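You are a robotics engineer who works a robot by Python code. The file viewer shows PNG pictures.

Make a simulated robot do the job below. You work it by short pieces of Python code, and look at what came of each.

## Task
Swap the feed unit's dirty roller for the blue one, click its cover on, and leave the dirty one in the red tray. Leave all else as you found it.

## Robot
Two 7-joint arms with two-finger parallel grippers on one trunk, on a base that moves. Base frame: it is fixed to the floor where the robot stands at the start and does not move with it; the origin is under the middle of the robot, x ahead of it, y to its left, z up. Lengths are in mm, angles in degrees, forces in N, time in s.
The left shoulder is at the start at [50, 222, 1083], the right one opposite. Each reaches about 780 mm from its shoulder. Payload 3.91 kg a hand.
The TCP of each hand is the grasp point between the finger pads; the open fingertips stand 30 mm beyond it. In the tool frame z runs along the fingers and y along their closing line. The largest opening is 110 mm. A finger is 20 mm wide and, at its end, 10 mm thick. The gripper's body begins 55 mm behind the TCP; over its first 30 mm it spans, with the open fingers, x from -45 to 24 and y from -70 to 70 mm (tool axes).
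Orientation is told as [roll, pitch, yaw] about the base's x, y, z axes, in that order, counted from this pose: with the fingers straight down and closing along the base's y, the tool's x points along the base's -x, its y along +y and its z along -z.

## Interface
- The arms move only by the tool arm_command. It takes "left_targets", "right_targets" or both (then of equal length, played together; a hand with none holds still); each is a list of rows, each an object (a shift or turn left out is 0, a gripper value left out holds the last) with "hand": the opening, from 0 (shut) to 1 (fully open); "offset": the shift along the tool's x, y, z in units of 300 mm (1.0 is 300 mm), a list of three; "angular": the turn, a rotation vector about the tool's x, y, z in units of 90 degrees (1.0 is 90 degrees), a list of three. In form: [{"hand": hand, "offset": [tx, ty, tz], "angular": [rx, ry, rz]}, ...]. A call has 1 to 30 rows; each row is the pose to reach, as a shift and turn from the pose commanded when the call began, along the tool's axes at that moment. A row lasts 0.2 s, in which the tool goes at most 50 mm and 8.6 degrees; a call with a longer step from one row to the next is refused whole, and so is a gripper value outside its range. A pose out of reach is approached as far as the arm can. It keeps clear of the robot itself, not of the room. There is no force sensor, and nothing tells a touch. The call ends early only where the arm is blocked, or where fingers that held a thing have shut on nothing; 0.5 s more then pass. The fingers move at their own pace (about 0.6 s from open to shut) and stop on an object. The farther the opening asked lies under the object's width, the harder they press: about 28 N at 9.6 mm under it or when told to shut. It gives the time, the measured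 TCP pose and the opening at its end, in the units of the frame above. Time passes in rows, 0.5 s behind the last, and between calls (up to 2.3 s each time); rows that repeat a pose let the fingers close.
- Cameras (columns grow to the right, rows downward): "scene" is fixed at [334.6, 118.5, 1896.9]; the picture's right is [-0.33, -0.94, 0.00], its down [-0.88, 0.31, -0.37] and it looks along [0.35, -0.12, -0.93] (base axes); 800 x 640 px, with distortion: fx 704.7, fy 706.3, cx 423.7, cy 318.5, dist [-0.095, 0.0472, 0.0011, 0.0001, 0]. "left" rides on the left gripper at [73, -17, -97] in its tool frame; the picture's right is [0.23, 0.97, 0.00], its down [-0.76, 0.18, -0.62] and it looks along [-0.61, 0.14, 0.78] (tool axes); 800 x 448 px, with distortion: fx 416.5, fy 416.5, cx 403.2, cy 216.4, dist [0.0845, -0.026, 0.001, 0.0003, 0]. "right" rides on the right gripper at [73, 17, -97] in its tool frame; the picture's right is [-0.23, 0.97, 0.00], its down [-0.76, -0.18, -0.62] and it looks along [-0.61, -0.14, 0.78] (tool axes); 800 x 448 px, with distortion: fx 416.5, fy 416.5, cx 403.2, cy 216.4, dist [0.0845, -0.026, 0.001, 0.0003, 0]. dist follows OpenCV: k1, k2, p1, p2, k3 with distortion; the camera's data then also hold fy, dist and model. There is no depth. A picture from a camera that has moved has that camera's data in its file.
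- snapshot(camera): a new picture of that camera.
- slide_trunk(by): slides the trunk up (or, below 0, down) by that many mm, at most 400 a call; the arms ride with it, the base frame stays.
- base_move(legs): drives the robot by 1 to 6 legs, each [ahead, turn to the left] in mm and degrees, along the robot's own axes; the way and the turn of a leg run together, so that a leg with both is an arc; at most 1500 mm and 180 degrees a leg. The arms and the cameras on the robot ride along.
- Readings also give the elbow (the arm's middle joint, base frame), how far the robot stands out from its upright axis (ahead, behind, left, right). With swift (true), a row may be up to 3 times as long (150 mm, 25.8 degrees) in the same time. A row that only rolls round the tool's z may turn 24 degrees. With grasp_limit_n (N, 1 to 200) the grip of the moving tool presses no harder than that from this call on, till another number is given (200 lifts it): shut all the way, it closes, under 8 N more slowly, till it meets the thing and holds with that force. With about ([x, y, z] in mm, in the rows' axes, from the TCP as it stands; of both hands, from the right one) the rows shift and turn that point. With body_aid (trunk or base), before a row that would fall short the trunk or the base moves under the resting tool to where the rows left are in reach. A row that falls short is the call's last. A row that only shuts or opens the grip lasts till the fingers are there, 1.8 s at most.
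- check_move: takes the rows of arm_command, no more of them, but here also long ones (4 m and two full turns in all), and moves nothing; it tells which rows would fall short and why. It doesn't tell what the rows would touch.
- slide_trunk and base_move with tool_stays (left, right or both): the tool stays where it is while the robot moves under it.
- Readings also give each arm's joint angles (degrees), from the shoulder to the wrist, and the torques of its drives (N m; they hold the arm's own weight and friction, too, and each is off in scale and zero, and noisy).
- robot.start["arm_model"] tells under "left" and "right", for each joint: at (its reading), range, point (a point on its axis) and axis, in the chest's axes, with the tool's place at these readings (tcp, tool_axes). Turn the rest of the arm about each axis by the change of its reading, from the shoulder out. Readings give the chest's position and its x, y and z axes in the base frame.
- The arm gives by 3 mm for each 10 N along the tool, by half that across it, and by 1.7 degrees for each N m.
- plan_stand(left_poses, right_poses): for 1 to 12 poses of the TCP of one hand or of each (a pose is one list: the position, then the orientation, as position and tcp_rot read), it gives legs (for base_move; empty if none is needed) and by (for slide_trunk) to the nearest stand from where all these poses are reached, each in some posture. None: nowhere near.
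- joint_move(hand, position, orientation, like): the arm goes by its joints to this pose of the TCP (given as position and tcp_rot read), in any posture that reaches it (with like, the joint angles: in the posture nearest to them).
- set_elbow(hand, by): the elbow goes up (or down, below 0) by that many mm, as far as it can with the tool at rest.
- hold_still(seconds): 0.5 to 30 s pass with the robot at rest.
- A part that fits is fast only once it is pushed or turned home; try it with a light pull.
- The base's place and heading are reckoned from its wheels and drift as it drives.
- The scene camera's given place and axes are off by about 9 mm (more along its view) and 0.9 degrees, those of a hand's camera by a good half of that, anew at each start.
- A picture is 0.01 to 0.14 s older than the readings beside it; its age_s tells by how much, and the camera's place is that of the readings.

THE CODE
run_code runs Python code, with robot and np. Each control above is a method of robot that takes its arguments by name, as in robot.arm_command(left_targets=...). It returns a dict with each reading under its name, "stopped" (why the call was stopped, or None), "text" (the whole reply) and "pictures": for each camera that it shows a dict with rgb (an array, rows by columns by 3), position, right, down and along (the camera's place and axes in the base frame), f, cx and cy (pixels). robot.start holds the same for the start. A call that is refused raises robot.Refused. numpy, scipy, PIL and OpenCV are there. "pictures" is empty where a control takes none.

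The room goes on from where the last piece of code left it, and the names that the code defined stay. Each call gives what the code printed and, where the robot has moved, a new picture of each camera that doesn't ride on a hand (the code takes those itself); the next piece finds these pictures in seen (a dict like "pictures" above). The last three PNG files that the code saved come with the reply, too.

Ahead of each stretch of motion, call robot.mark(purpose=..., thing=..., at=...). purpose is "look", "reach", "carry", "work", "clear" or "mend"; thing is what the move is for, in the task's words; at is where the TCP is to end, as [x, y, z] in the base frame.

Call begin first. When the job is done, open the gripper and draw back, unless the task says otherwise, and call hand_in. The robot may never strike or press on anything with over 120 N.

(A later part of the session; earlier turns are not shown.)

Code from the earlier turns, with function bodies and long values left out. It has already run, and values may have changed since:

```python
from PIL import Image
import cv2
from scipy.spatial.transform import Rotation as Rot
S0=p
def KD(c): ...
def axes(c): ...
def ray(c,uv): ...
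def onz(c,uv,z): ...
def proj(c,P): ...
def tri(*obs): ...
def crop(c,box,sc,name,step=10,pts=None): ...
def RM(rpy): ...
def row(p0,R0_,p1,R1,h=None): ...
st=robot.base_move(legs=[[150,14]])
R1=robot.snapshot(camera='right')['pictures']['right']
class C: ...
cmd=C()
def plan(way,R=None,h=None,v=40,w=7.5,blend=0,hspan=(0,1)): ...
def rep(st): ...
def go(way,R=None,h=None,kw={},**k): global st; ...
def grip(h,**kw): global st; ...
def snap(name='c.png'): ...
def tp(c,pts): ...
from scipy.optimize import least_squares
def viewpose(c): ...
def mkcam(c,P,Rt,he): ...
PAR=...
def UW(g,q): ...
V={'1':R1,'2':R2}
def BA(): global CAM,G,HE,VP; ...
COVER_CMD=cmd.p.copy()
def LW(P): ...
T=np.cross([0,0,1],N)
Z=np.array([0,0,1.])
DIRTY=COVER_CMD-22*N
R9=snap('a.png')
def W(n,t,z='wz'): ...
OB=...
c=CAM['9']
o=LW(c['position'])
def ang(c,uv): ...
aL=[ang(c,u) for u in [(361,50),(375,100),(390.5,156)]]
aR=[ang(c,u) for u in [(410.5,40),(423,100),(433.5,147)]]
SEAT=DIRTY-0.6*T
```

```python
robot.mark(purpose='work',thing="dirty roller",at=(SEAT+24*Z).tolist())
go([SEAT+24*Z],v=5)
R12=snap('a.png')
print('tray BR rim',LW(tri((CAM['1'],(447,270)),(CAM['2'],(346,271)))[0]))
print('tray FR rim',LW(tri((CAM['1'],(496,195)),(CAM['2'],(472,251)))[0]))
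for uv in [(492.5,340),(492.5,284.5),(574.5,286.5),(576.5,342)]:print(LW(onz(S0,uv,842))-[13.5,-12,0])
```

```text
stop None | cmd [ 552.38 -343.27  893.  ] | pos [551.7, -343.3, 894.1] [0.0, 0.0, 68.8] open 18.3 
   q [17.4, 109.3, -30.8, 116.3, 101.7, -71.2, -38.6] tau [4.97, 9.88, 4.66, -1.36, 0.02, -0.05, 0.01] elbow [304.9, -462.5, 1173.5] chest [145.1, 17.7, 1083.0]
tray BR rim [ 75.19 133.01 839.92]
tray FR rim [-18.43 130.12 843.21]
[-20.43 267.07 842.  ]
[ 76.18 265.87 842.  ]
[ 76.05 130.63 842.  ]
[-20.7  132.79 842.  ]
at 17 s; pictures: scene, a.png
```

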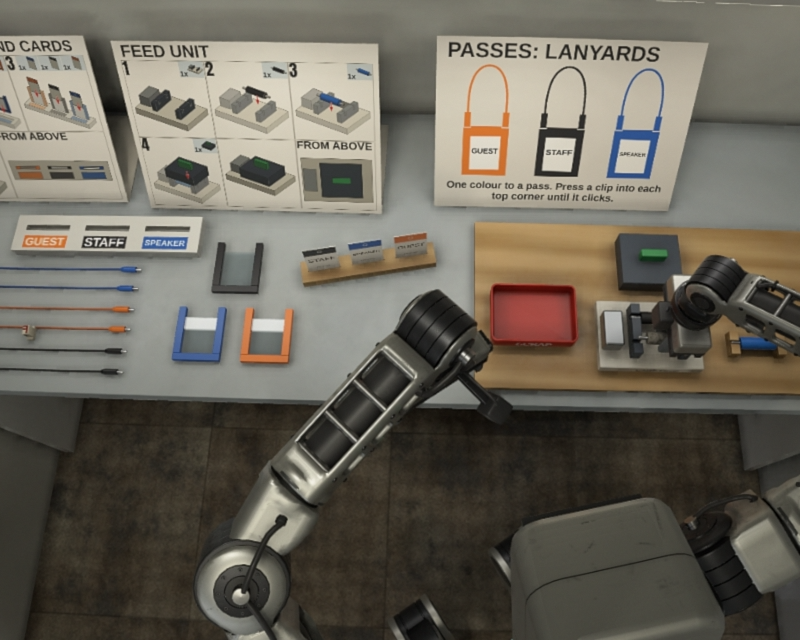

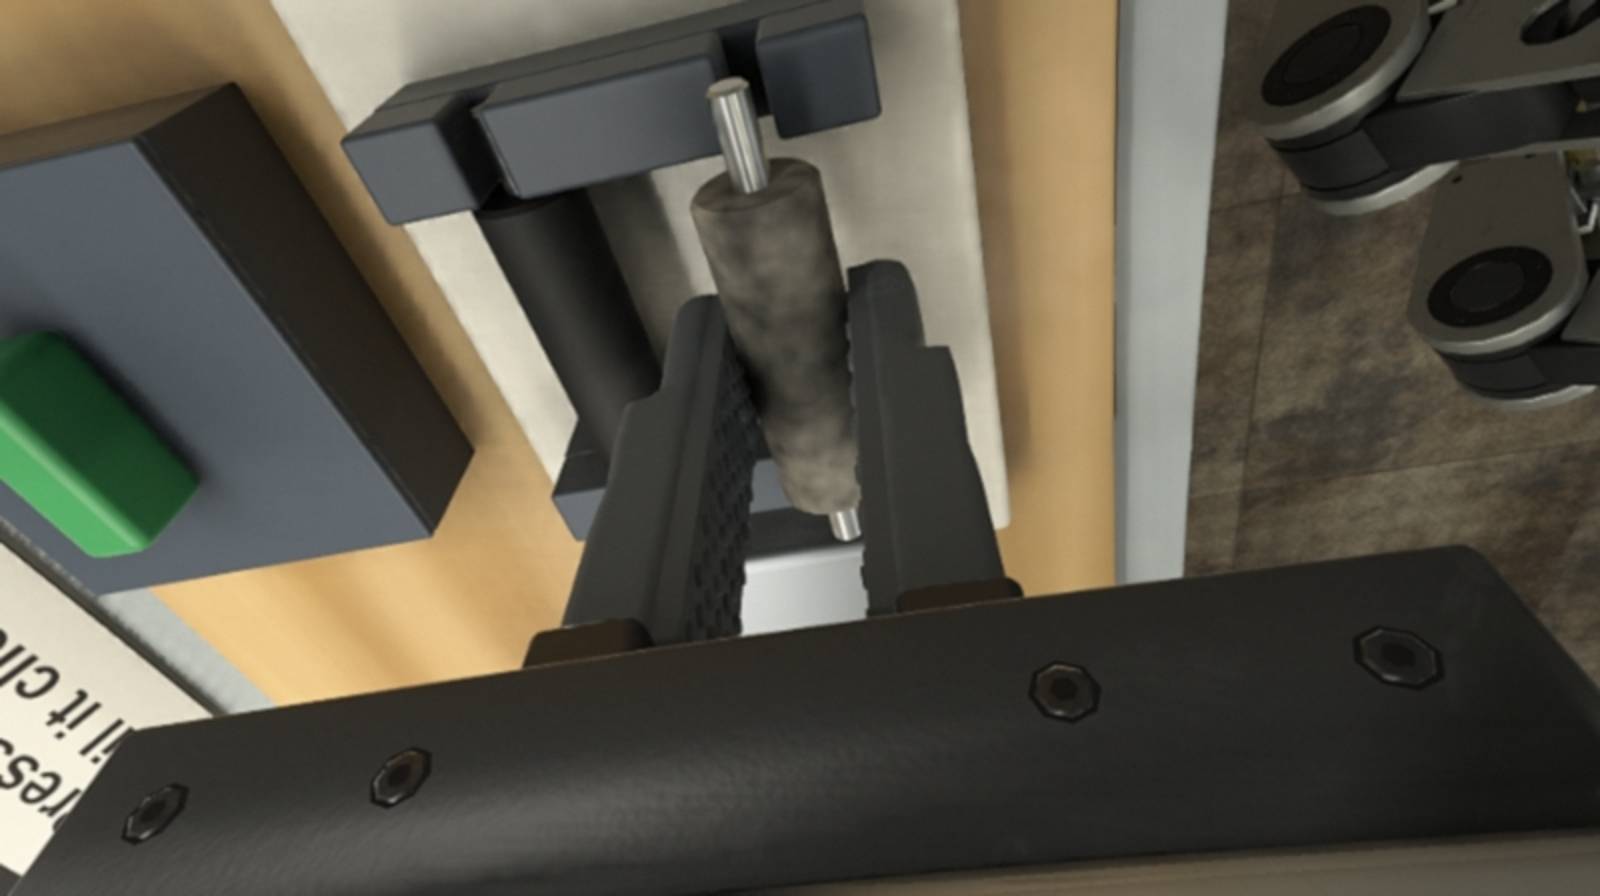

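```python
TRAY=UW(G,(28,199,845))
def atz(P,z):return np.array([P[0],P[1],z],float)
way=[atz(SEAT,925),atz(TRAY,925),atz(TRAY,852)]
print(robot.check_move(right_targets=plan(way,blend=30,v=35)[0])['text'])
robot.mark(purpose='carry',thing="dirty roller",at=TRAY.tolist())
def go2(segs,kw={}):
    # several stretches in one flowing call
    global st
    p0,Ra=cmd.p.copy(),cmd.R.copy();rows=[];h0=cmd.h
    for way,k in segs:
        rs,P,R,h=plan(way,**k)
        for r_ in rs:
            rows.append(row(p0,Ra,cmd.p+cmd.R@np.array(r_['offset'])*300,cmd.R@Rot.from_rotvec(np.array(r_['angular'])*90,degrees=True).as_matrix(),r_['hand']*110))
        cmd.p,cmd.R,cmd.h=P,R,h
    try: st=robot.arm_command(right_targets=rows,**kw)
    except Exception:
        cmd.p,cmd.R,cmd.h=p0,Ra,h0;raise
    rep(st)
    if st['stopped']:print(st['text'])
go2([(way,dict(blend=30,v=35)),([atz(TRAY,844)],dict(v=5))])
R13=snap('a.png')
```

```text
every row is in reach
stop None | cmd [ 668.44 -175.28  844.  ] | pos [667.1, -176.5, 846.4] [0.0, 0.0, 68.8] open 18.3 
   q [-56.3, 136.0, 30.2, 95.4, 114.8, -55.9, -24.0] tau [9.89, 3.63, 3.64, -1.63, 0.01, 0.34, 0.01] elbow [484.1, -333.1, 1187.4] chest [144.8, 17.7, 1082.3]
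at 20 s; pictures: scene, a.png
```

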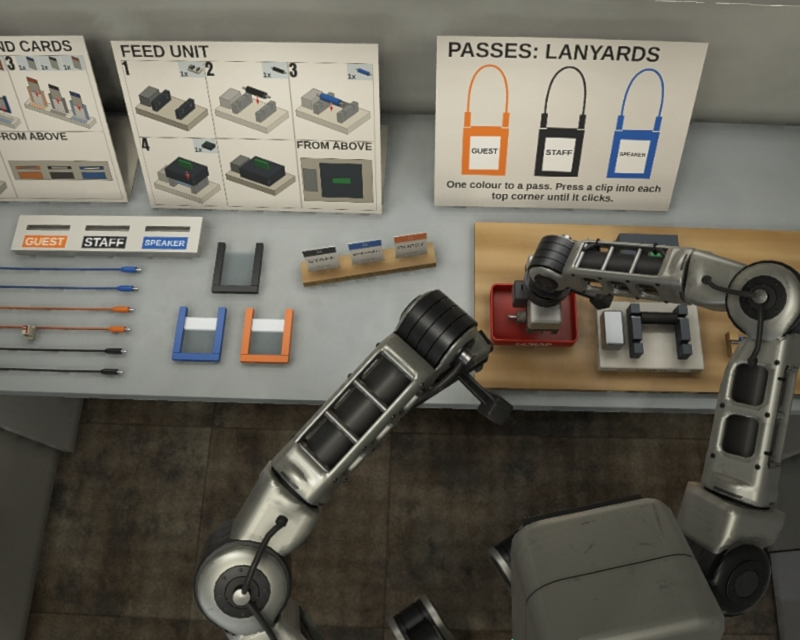

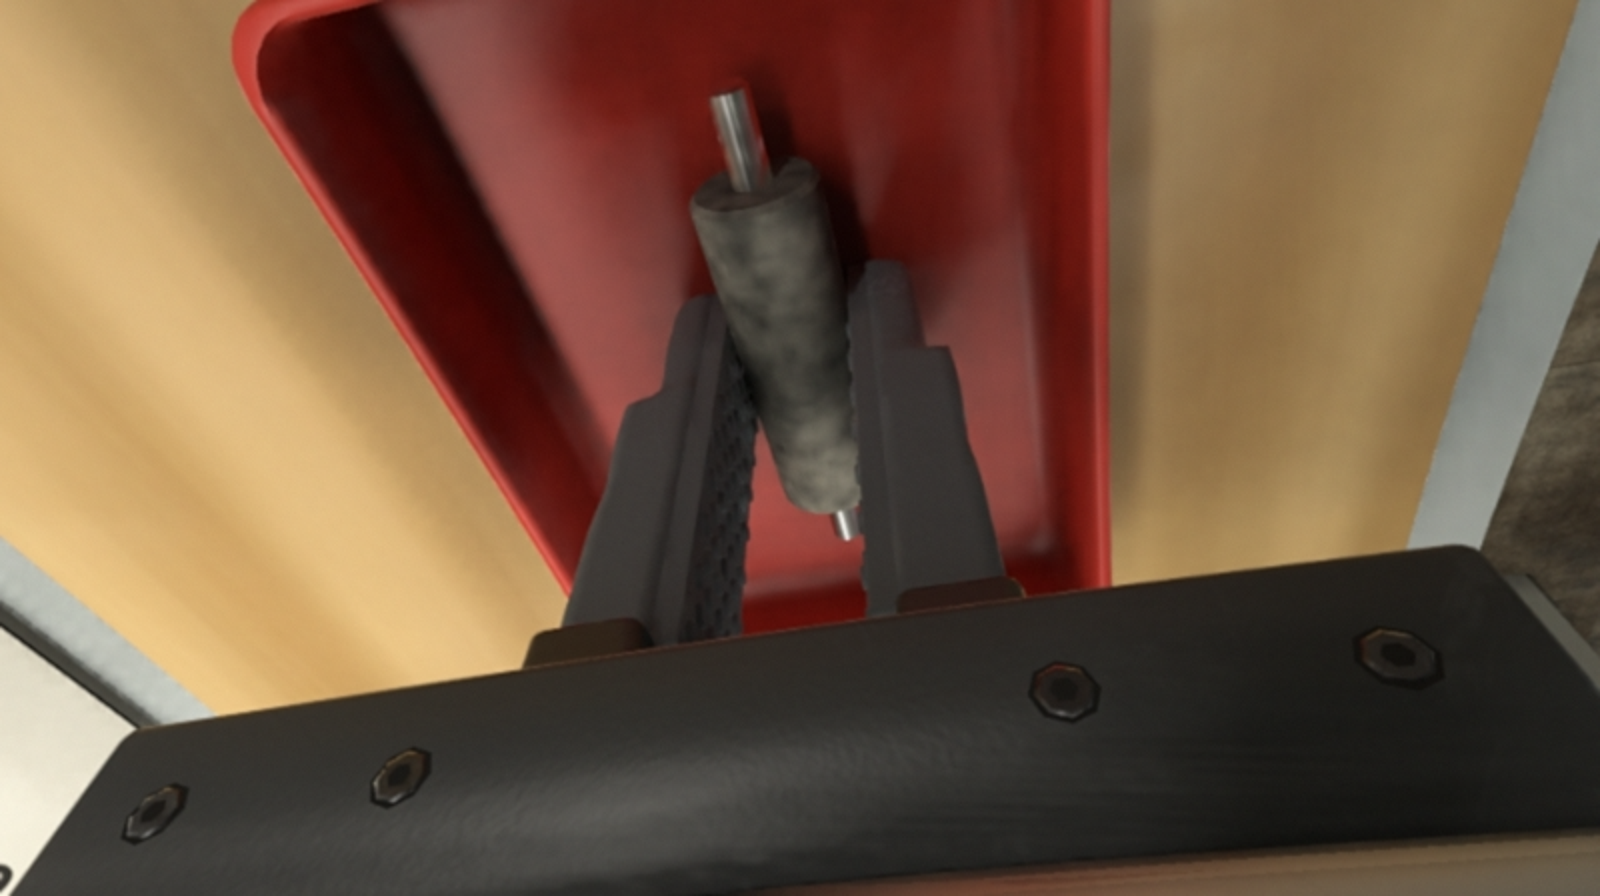

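```python
# correct the scene camera on the measured unit
SO=[((-G['cn'],G['ct'],G['cz']),(632.5,353.5)),((-G['cn'],-G['ct'],G['cz']),(695.3,355)),((G['cn'],G['ct'],G['cz']),(628.5,299.5)),((G['cn'],-G['ct'],G['cz']),(689.5,301)),((G['bn0'],G['bt0'],G['bz']),(703.3,368.5)),((G['bn1'],G['bt1'],G['bz']),(595.8,300.3)),((G['bn0'],G['bt1'],G['bz']),(599.5,366.7)),((G['bn1'],G['bt0'],G['bz']),(695.7,302.7))]
def sc(x):
    A=Rot.from_rotvec(np.radians(x[3:])).as_matrix()@axes(S0);d=dict(S0);d.update(position=S0['position']+x[:3],right=A[:,0],down=A[:,1],along=A[:,2]);return d
o=least_squares(lambda x:np.r_[np.concatenate([(proj(sc(x),UW(G,P))[0]-uv)/.4 for P,uv in SO]),x/[6,6,9,.6,.6,.6]],np.zeros(6));SC=sc(o.x);print(o.x,o.fun)
for nm,a,b in [('stand FL',(154,47),(731.5,353.5)),('stand FL in',(128,37.5),(740.3,353.7)),('stand BL',(153,100.5),(729,331)),('right blk B in',(17,55),(774.5,332))]:
    X,e=tri((CAM['1'],a),(SC,b));print(nm,LW(X),e)
for z in (830,835):print([LW(onz(SC,u,z)) for u in [(731.5,342),(783,343)]],[LW(onz(CAM['1'],u,z)) for u in [(155,74),(1,21)]])
```

```text
[-2.06  0.54  0.2   0.61  0.39  0.27] [-0.34  0.07  0.92 -0.06 -1.27 -0.34  0.08 -0.09 -0.47  1.13  0.26 -0.51
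  1.47 -0.08 -0.69 -0.1  -0.34  0.09  0.02  1.02  0.65  0.45]
stand FL [ -30.13 -122.43  830.59] [0.2, 0.2]
stand FL in [ -30.62 -136.35  831.93] [0.2, 0.2]
stand BL [   8.44 -123.03  830.12] [0.1, 0.1]
right blk B in [   8.25 -199.37  830.96] [0.3, 0.3]
[array([ -10.37, -125.  ,  830.  ]), array([ -10.  , -211.07,  830.  ])] [array([ -11.65, -122.03,  830.  ]), array([ -10.54, -205.65,  830.  ])]
[array([ -12.15, -122.75,  835.  ]), array([ -11.78, -208.41,  835.  ])] [array([ -14.48, -119.99,  835.  ]), array([ -13.39, -202.12,  835.  ])]
at 20 s; pictures: none, as the robot has not moved
```

```python
robot.mark(purpose='clear',thing="dirty roller",at=atz(TRAY,925).tolist())
grip(34)
BLUE=UW(G,(-10,-167.5,850))
robot.mark(purpose='reach',thing="blue roller",at=BLUE.tolist())
go([atz(TRAY,928),atz(BLUE,928),atz(BLUE,892)],blend=30,v=38)
R14=snap('a.png')
```

```text
stop None | cmd [ 668.44 -175.28  844.  ] | pos [667.1, -176.3, 846.4] [0.0, 0.0, 68.8] open 33.5 
   q [-56.3, 136.0, 30.2, 95.4, 114.8, -55.9, -24.0] tau [10.1, 3.34, 3.55, -1.27, 0.19, 0.1, 0.0] elbow [484.1, -333.1, 1187.4] chest [144.8, 17.7, 1082.2]
stop None | cmd [ 503.08 -504.56  892.  ] | pos [502.8, -505.9, 889.3] [-0.2, 0.0, 68.9] open 33.8 
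   q [-48.4, 62.2, 68.0, 100.0, 74.1, -108.2, -71.8] tau [1.34, 8.3, 4.7, 1.88, -0.09, -0.03, 0.02] elbow [227.5, -470.3, 996.7] chest [145.3, 18.0, 1082.8]
at 24 s; pictures: scene, a.png
```

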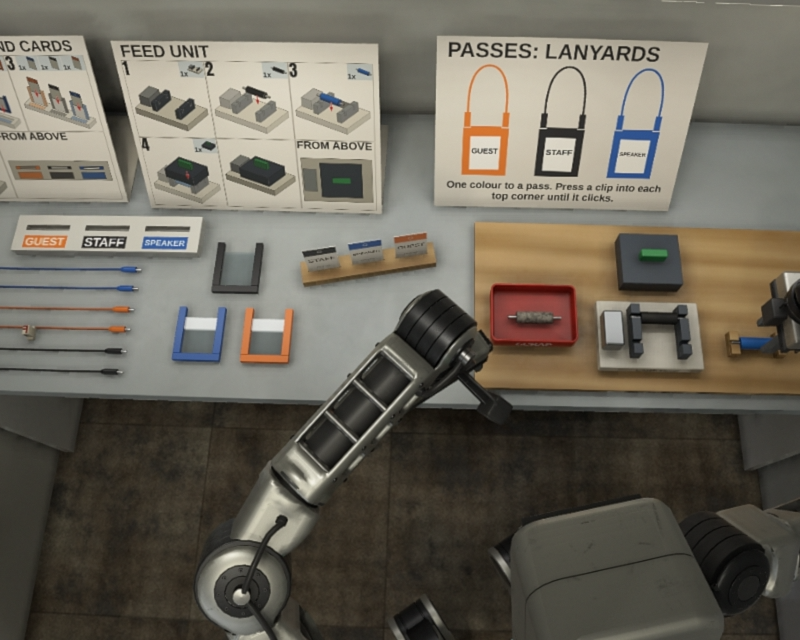

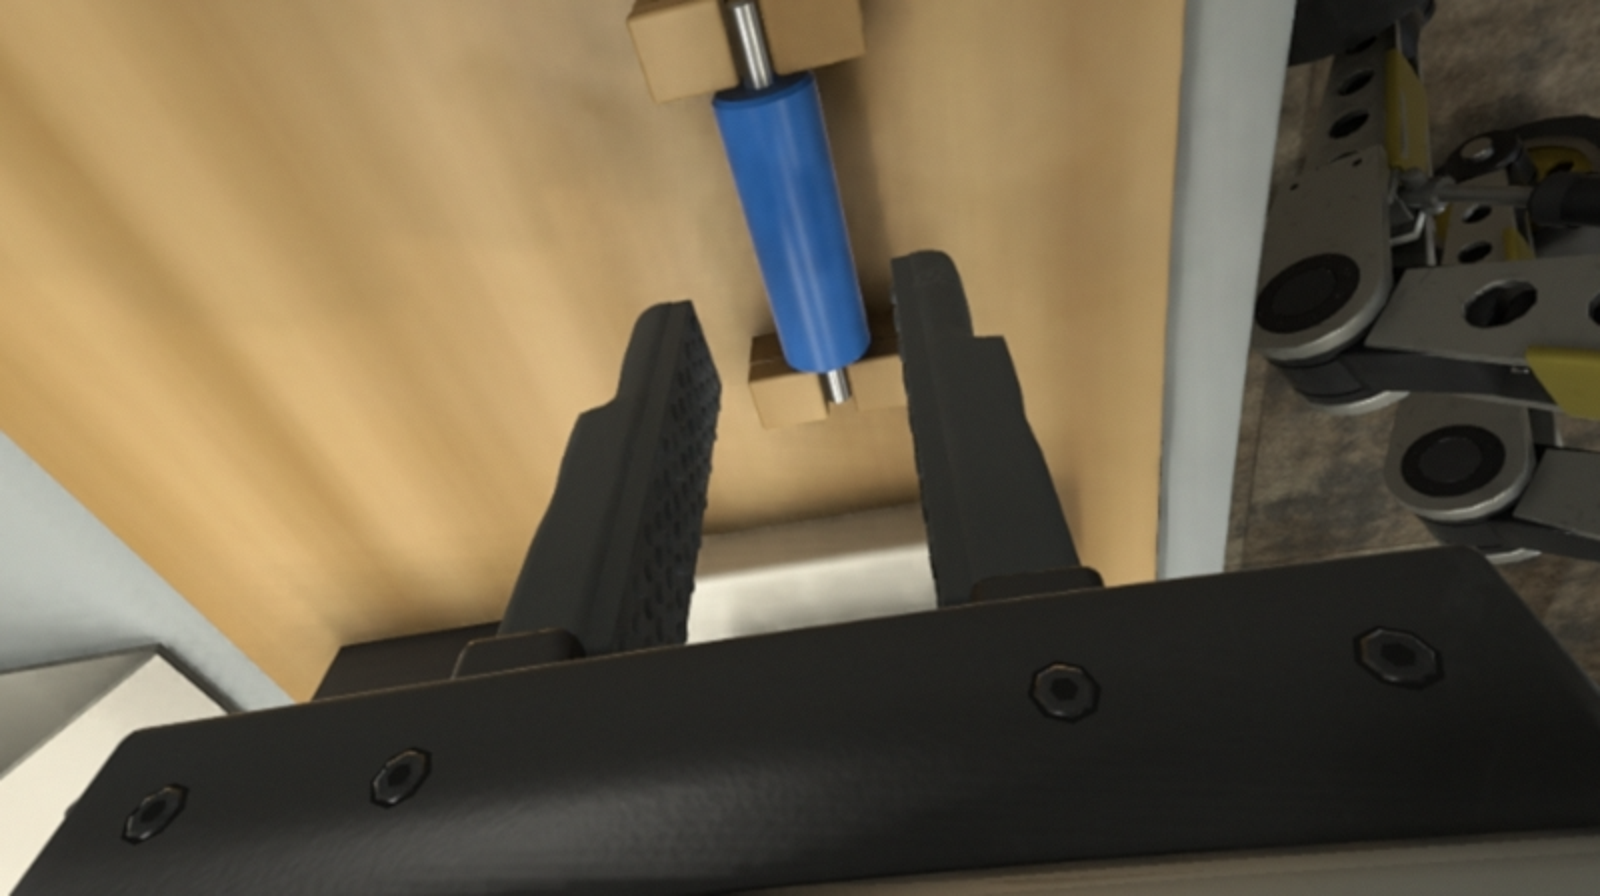

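```python
TC=mkcam(R1,np.zeros(3),np.eye(3),HE)
def roller_pts(x,r=10,L=30):
    c=np.array(x[:3]);Rr_=Rot.from_euler('zy',x[3:5],degrees=True).as_matrix();a=np.linspace(0,2*np.pi,48,endpoint=False)
    return np.vstack([c+np.c_[np.full(48,s_*L),r*np.cos(a),r*np.sin(a)]@Rr_.T for s_ in (1,-1)])
def blue_contour(c):
    im=cv2.resize(c['rgb'].astype(np.float32),None,fx=4,fy=4,interpolation=cv2.INTER_CUBIC)
    m=((im[...,2]-im[...,0])>8+0*im[...,0])&((im[...,2]-im[...,0])>0.08*im[...,2])
    n,lab,stt,cen=cv2.connectedComponentsWithStats(m.astype(np.uint8));k=lab[130*4,402*4]
    ct=max(cv2.findContours((lab==k).astype(np.uint8),cv2.RETR_EXTERNAL,cv2.CHAIN_APPROX_NONE)[0],key=len)[:,0]
    return (ct[::12]+.5)/4-.5
def fitroller(ct,x0):
    def res(x):
        h=cv2.convexHull(proj(TC,roller_pts(x)).astype(np.float32))
        return np.r_[[cv2.pointPolygonTest(h,(float(u),float(v)),True) for u,v in ct],x[4]/.1]
    from scipy.optimize import minimize
    o=minimize(lambda x:np.sum(np.log1p(res(x)**2)),x0,method='Nelder-Mead',options=dict(initial_simplex=np.vstack([x0,np.array(x0)+np.diag([2,2,2,1,.1])]),maxiter=3000,xatol=.01,fatol=.001))
    return o.x,np.std(res(o.x))
xb,e=fitroller(blue_contour(R14),[0,0,60,0,0]);print(xb,e)
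crop(R14,(300,0,480,220),5,'a.png',20,np.vstack([proj(TC,roller_pts(xb))[::2],proj(TC,roller_pts(xb,3,44))[::4]]))
xd=[0,0,21.5,0,0]
crop(R12,(300,20,480,290),5,'b.png',20,np.vstack([proj(TC,roller_pts(xd))[::2],proj(TC,roller_pts(xd,3,44))[::4]]))
P,Rt=viewpose(R14);print(LW(P),LW(cmd.p),LW(P+Rt@xb[:3]))
```

```text
[-2.33 -1.32 71.41 -0.42  0.01] 1.0296362618836505
[ -10.68 -169.26  889.35] [ -10.  -167.5  892. ] [  -9.12 -166.99  817.95]
at 24 s; pictures: a.png, b.png
```

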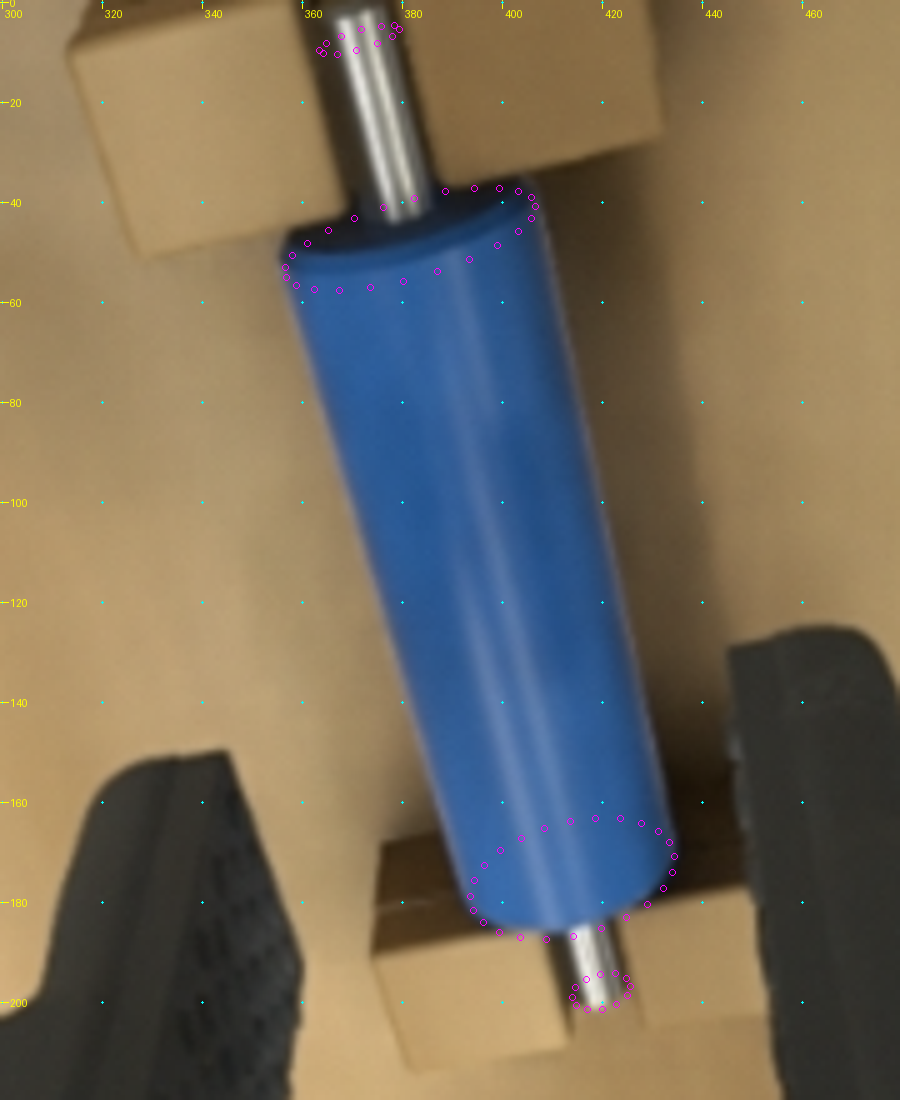

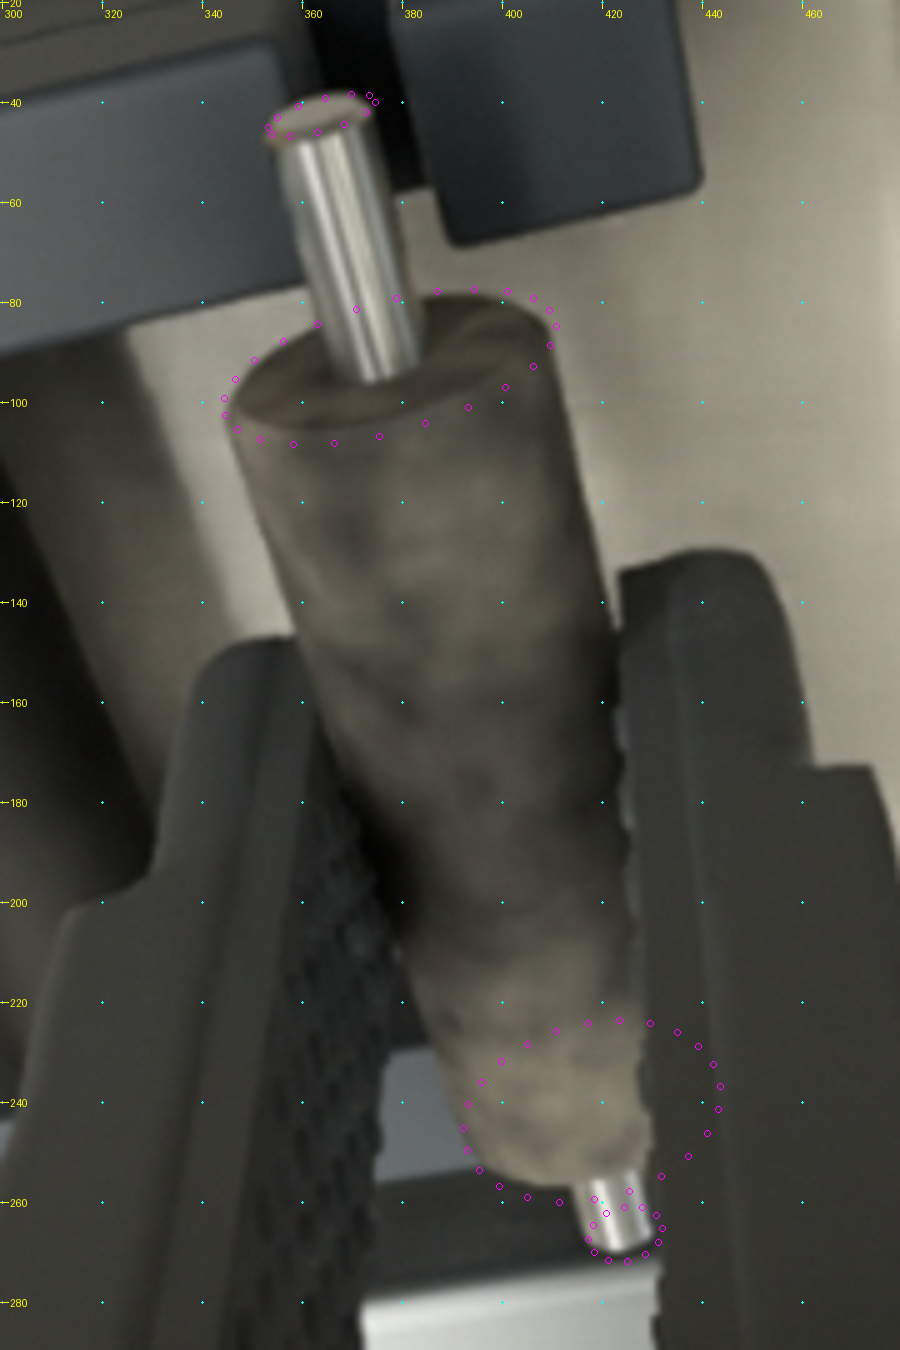

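```python
def pins(near,far,z):
    a=onz(TC,near,z-2.8);b=onz(TC,far,z-2.8);return (a+b)/2+[0,0,2.8],np.linalg.norm(a-b),np.degrees(np.arctan2((a-b)[1],(a-b)[0]))
for z in (21,22,23):print('dirty',pins((364,45.5),(423.5,269.5),z))
for z in (72,73,74):print('dirty R9 far only',onz(TC,(421.3,194),z-2.8))
for z in (62,64,66,68):print('blue',pins((371,1.5),(419.5,202),z))
C14=mkcam(R14,*viewpose(R14),HE)
print(LW(tri((C14,(327,52)),(CAM['1'],(17,55)))[0]),LW(tri((C14,(382,214)),(CAM['1'],(153,100.5)))[0]))
```

```text
dirty (array([ 0.9 ,  0.05, 21.  ]), np.float64(86.51614962229691), np.float64(0.4135518275716664))
dirty (array([ 0.25, -0.11, 22.  ]), np.float64(87.26888383822187), np.float64(0.413551827571667))
dirty (array([-0.39, -0.27, 23.  ]), np.float64(88.02161805414683), np.float64(0.4135518275716675))
dirty R9 far only [-42.61   0.44  69.2 ]
dirty R9 far only [-43.32   0.33  70.2 ]
dirty R9 far only [-44.03   0.22  71.2 ]
blue (array([ 3.02, -0.01, 62.  ]), np.float64(85.68819867858454), np.float64(0.23702031059194226))
blue (array([ 2.1 , -0.25, 64.  ]), np.float64(86.78721723928363), np.float64(0.23702031059194262))
blue (array([ 1.17, -0.48, 66.  ]), np.float64(87.88623579998276), np.float64(0.23702031059194292))
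blue (array([ 0.24, -0.72, 68.  ]), np.float64(88.98525436068188), np.float64(0.23702031059194315))
[  10.08 -202.15  827.37] [   9.81 -124.07  827.31]
at 24 s; pictures: none, as the robot has not moved
```

```python
go([cmd.p+cmd.R@np.array([1.45,-.25,43])],h=30,v=20)
R15=snap('b.png')
crop(R15,(300,20,480,290),5,'a.png',20,[(364,45.5),(423.5,269.5)])
```

```text
stop None | cmd [ 502.79 -506.    849.  ] | pos [503.3, -505.9, 848.4] [-0.2, 0.1, 68.8] open 30.8 
   q [-48.2, 60.3, 61.5, 98.9, 71.9, -101.5, -72.7] tau [1.3, 8.03, 4.79, 1.53, -0.06, 0.04, -0.03] elbow [219.4, -468.4, 986.5] chest [145.4, 18.0, 1082.8]
at 25 s; pictures: scene, b.png, a.png
```

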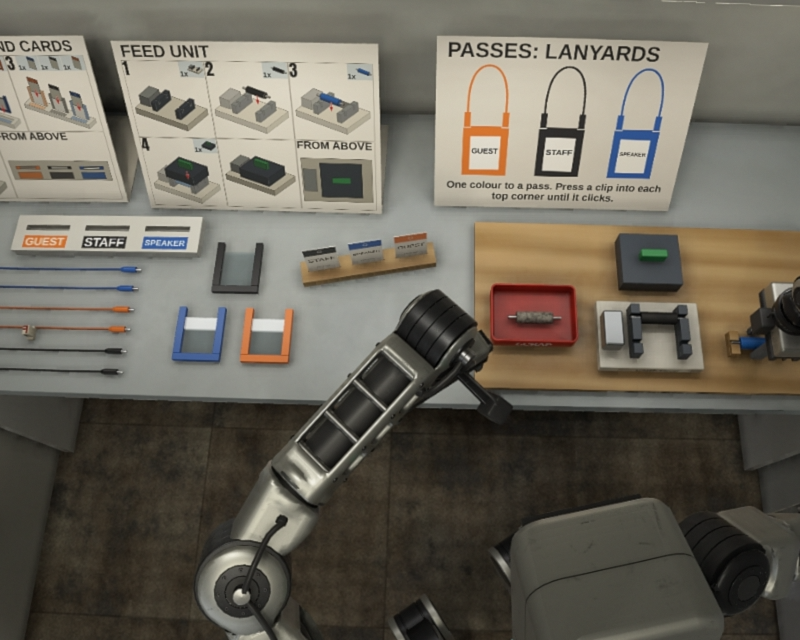

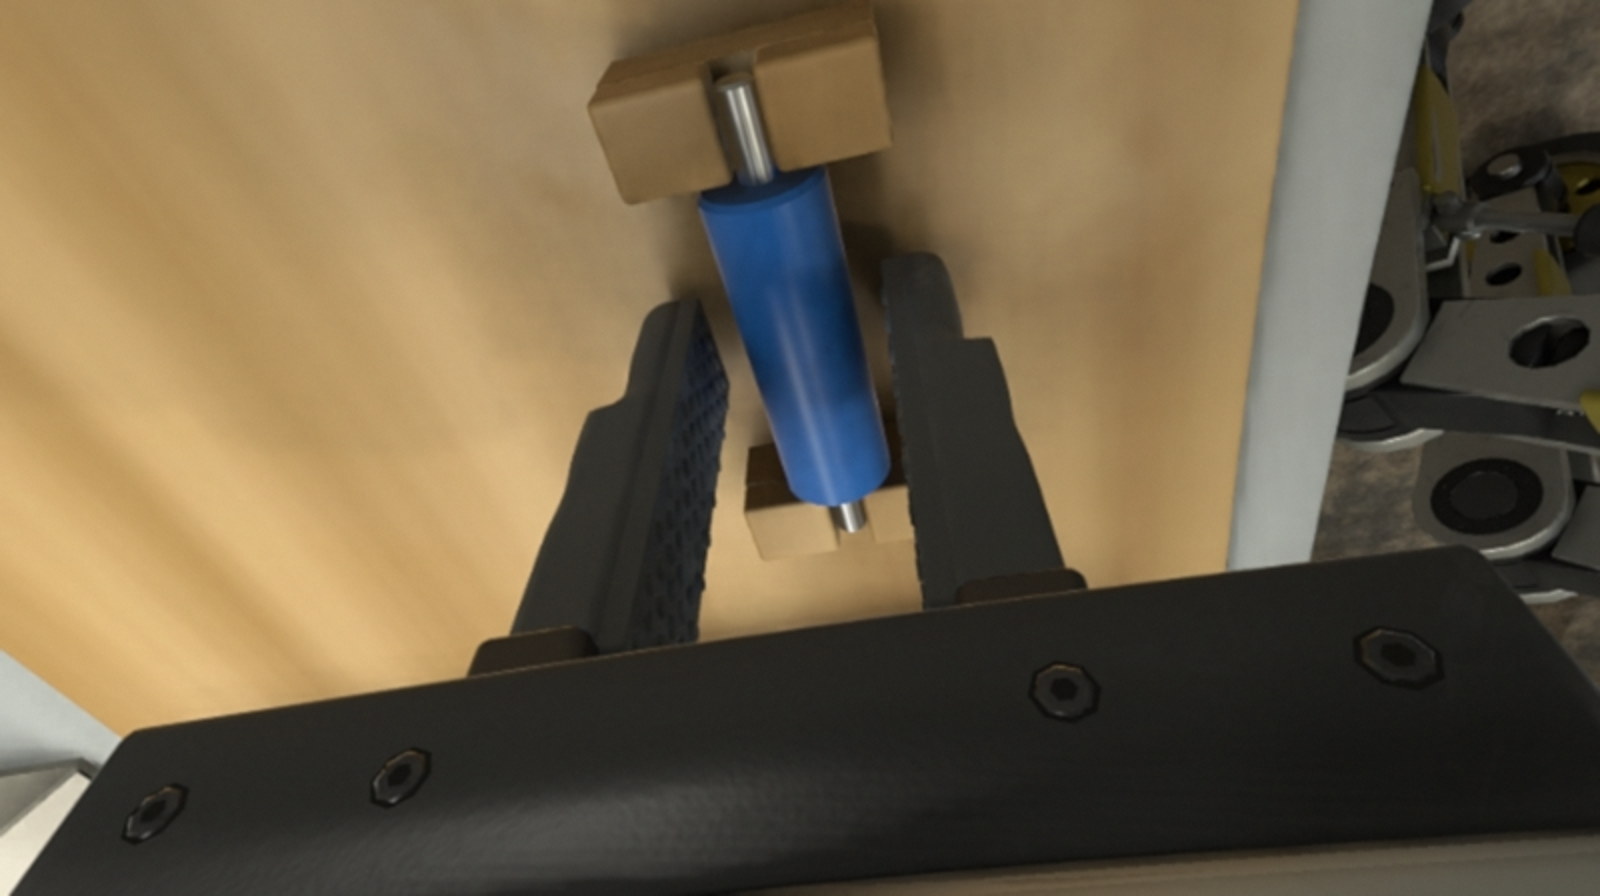

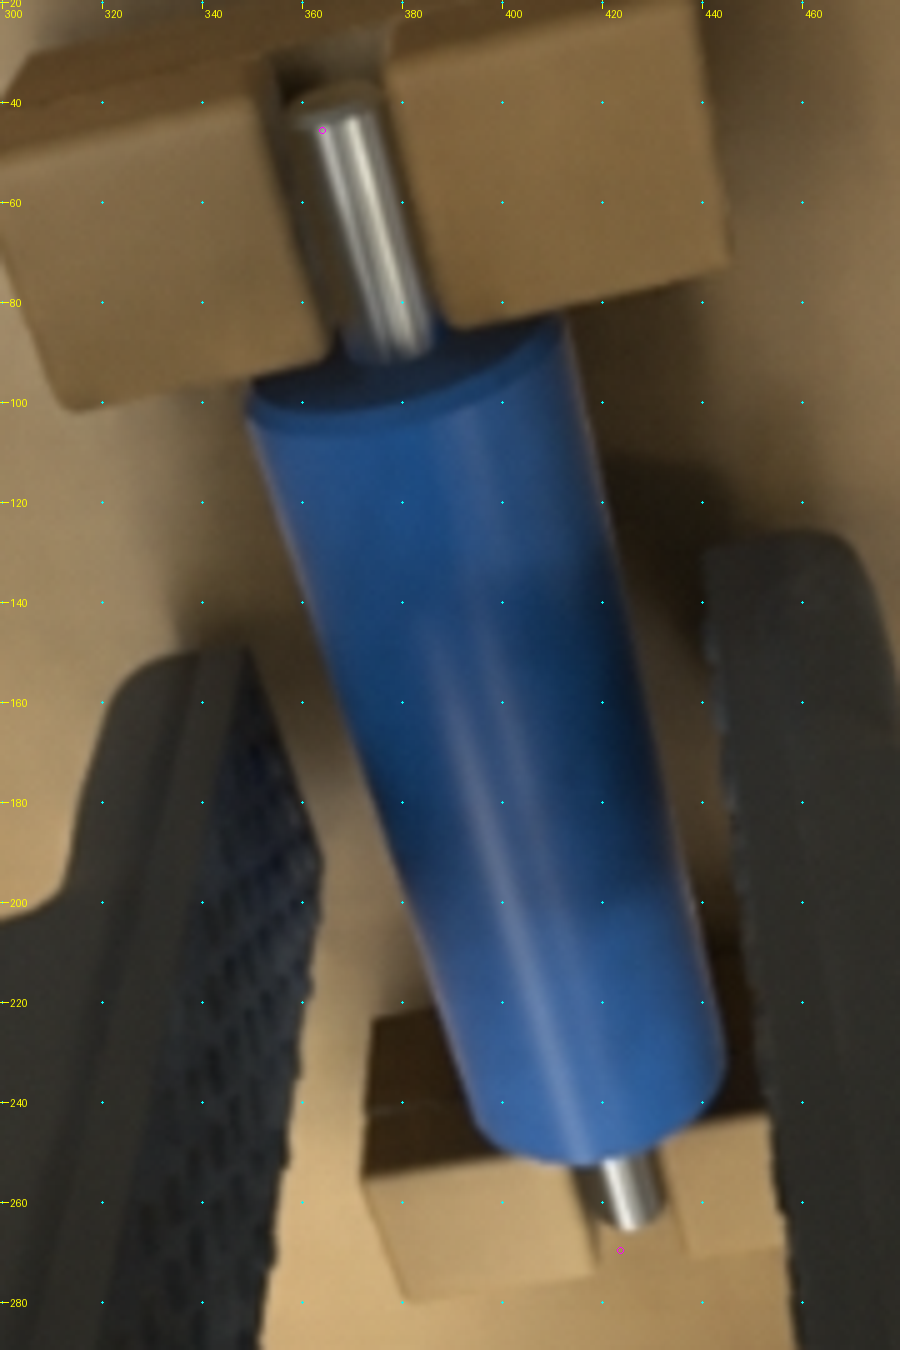

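```python
print(pins((367.5,42),(426,265.5),24))
d=np.array([0,.3,2.3])
st=robot.arm_command(right_targets=[{'offset':(d/300).tolist(),'hand':26/110},{'offset':(d/300).tolist(),'hand':0}]);cmd.p=cmd.p+cmd.R@d;cmd.h=0;rep(st)
R16=snap('b.png')
way=[atz(cmd.p,905),atz(SEAT,905),atz(SEAT,893)]
print(robot.check_move(right_targets=plan([atz(cmd.p,915),atz(SEAT,915),atz(SEAT,893)],blend=22,v=30)[0])['text'])
```

```text
(array([ 0.3 ,  0.87, 24.  ]), np.float64(87.40407525267099), np.float64(0.262867143370544))
stop None | cmd [ 502.51 -505.89  846.7 ] | pos [503.1, -506.2, 847.9] [-0.3, 0.1, 68.8] open 18.8 
   q [-48.3, 60.0, 61.4, 99.1, 71.8, -101.4, -72.8] tau [0.6, 7.41, 4.16, 1.71, 0.06, -0.03, -0.02] elbow [216.7, -469.9, 985.7] chest [145.2, 18.2, 1082.8]
every row is in reach
at 26 s; pictures: scene, b.png
```

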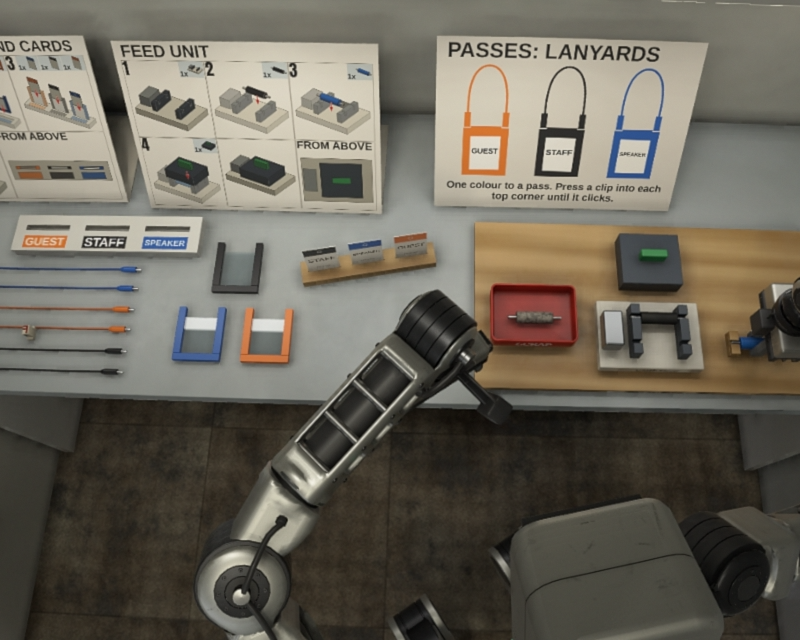

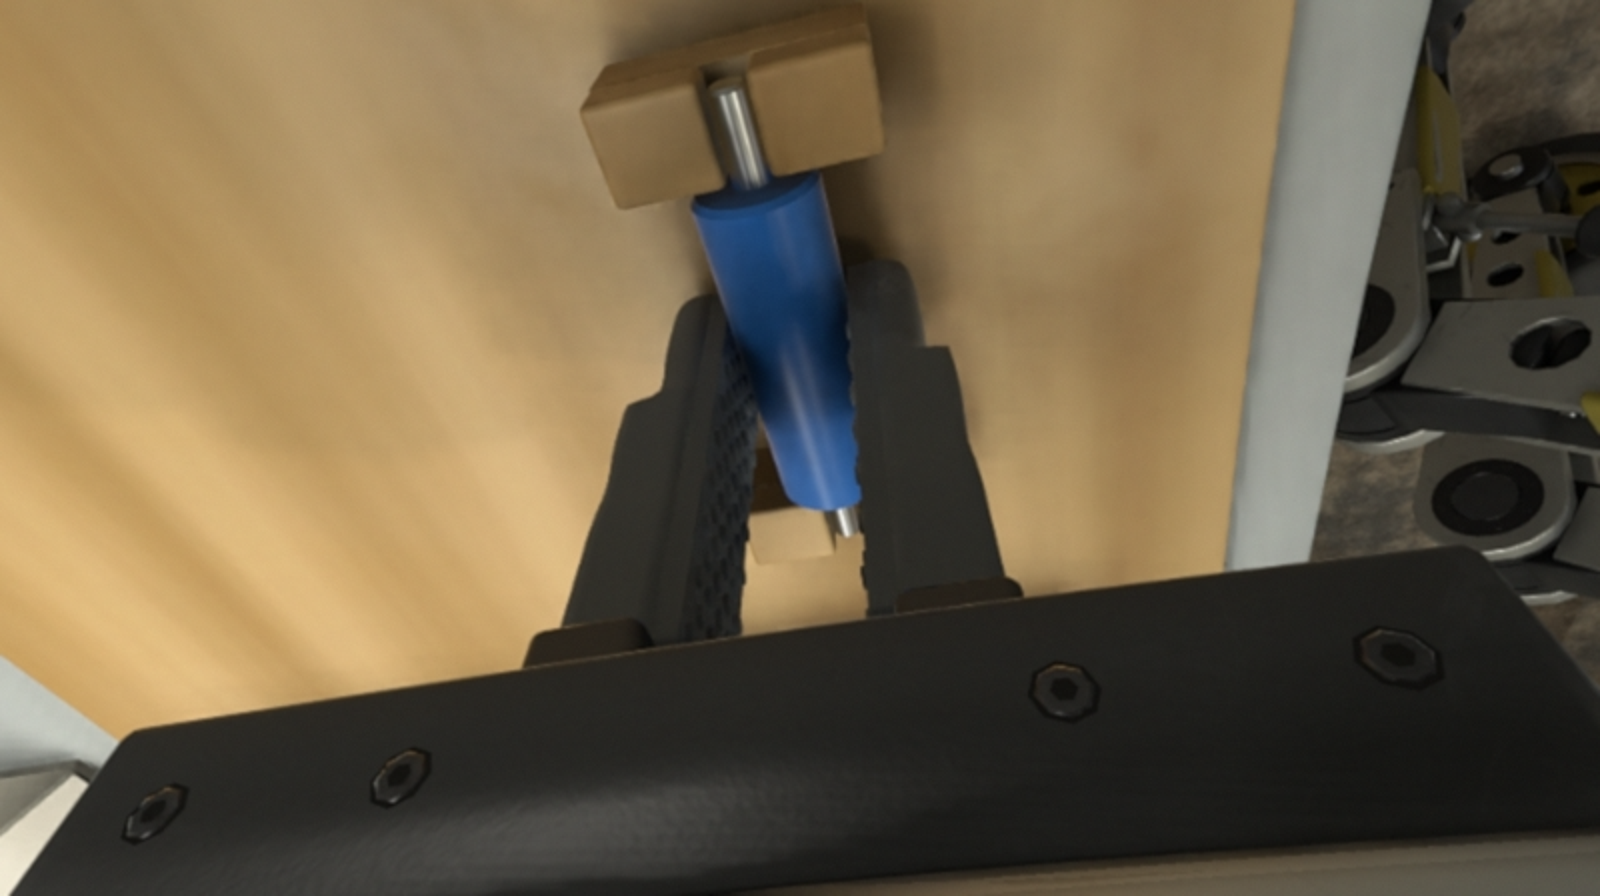

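```python
robot.mark(purpose='carry',thing="blue roller",at=atz(SEAT,893).tolist())
b0=cmd.p.copy()
go2([([b0+14*Z],dict(v=9)),([atz(b0,915),atz(SEAT,915),atz(SEAT,900)],dict(blend=25,v=28)),([atz(SEAT,893)],dict(v=5))])
R17=snap('a.png')
Image.fromarray(np.dstack([R12['rgb'][...,1],R17['rgb'][...,1],R17['rgb'][...,1]])).crop((150,0,550,320)).resize((1600,1280),Image.BICUBIC).save('b.png')
```

```text
stop None | cmd [ 552.38 -343.27  893.  ] | pos [551.2, -343.9, 894.0] [-0.2, 0.0, 68.8] open 18.7 
   q [-44.7, 79.2, 50.4, 116.6, 85.4, -98.0, -36.8] tau [4.26, 7.12, 5.02, 0.35, -0.09, 0.03, -0.04] elbow [297.2, -477.6, 1044.3] chest [145.2, 16.9, 1083.1]
at 29 s; pictures: scene, a.png, b.png
```

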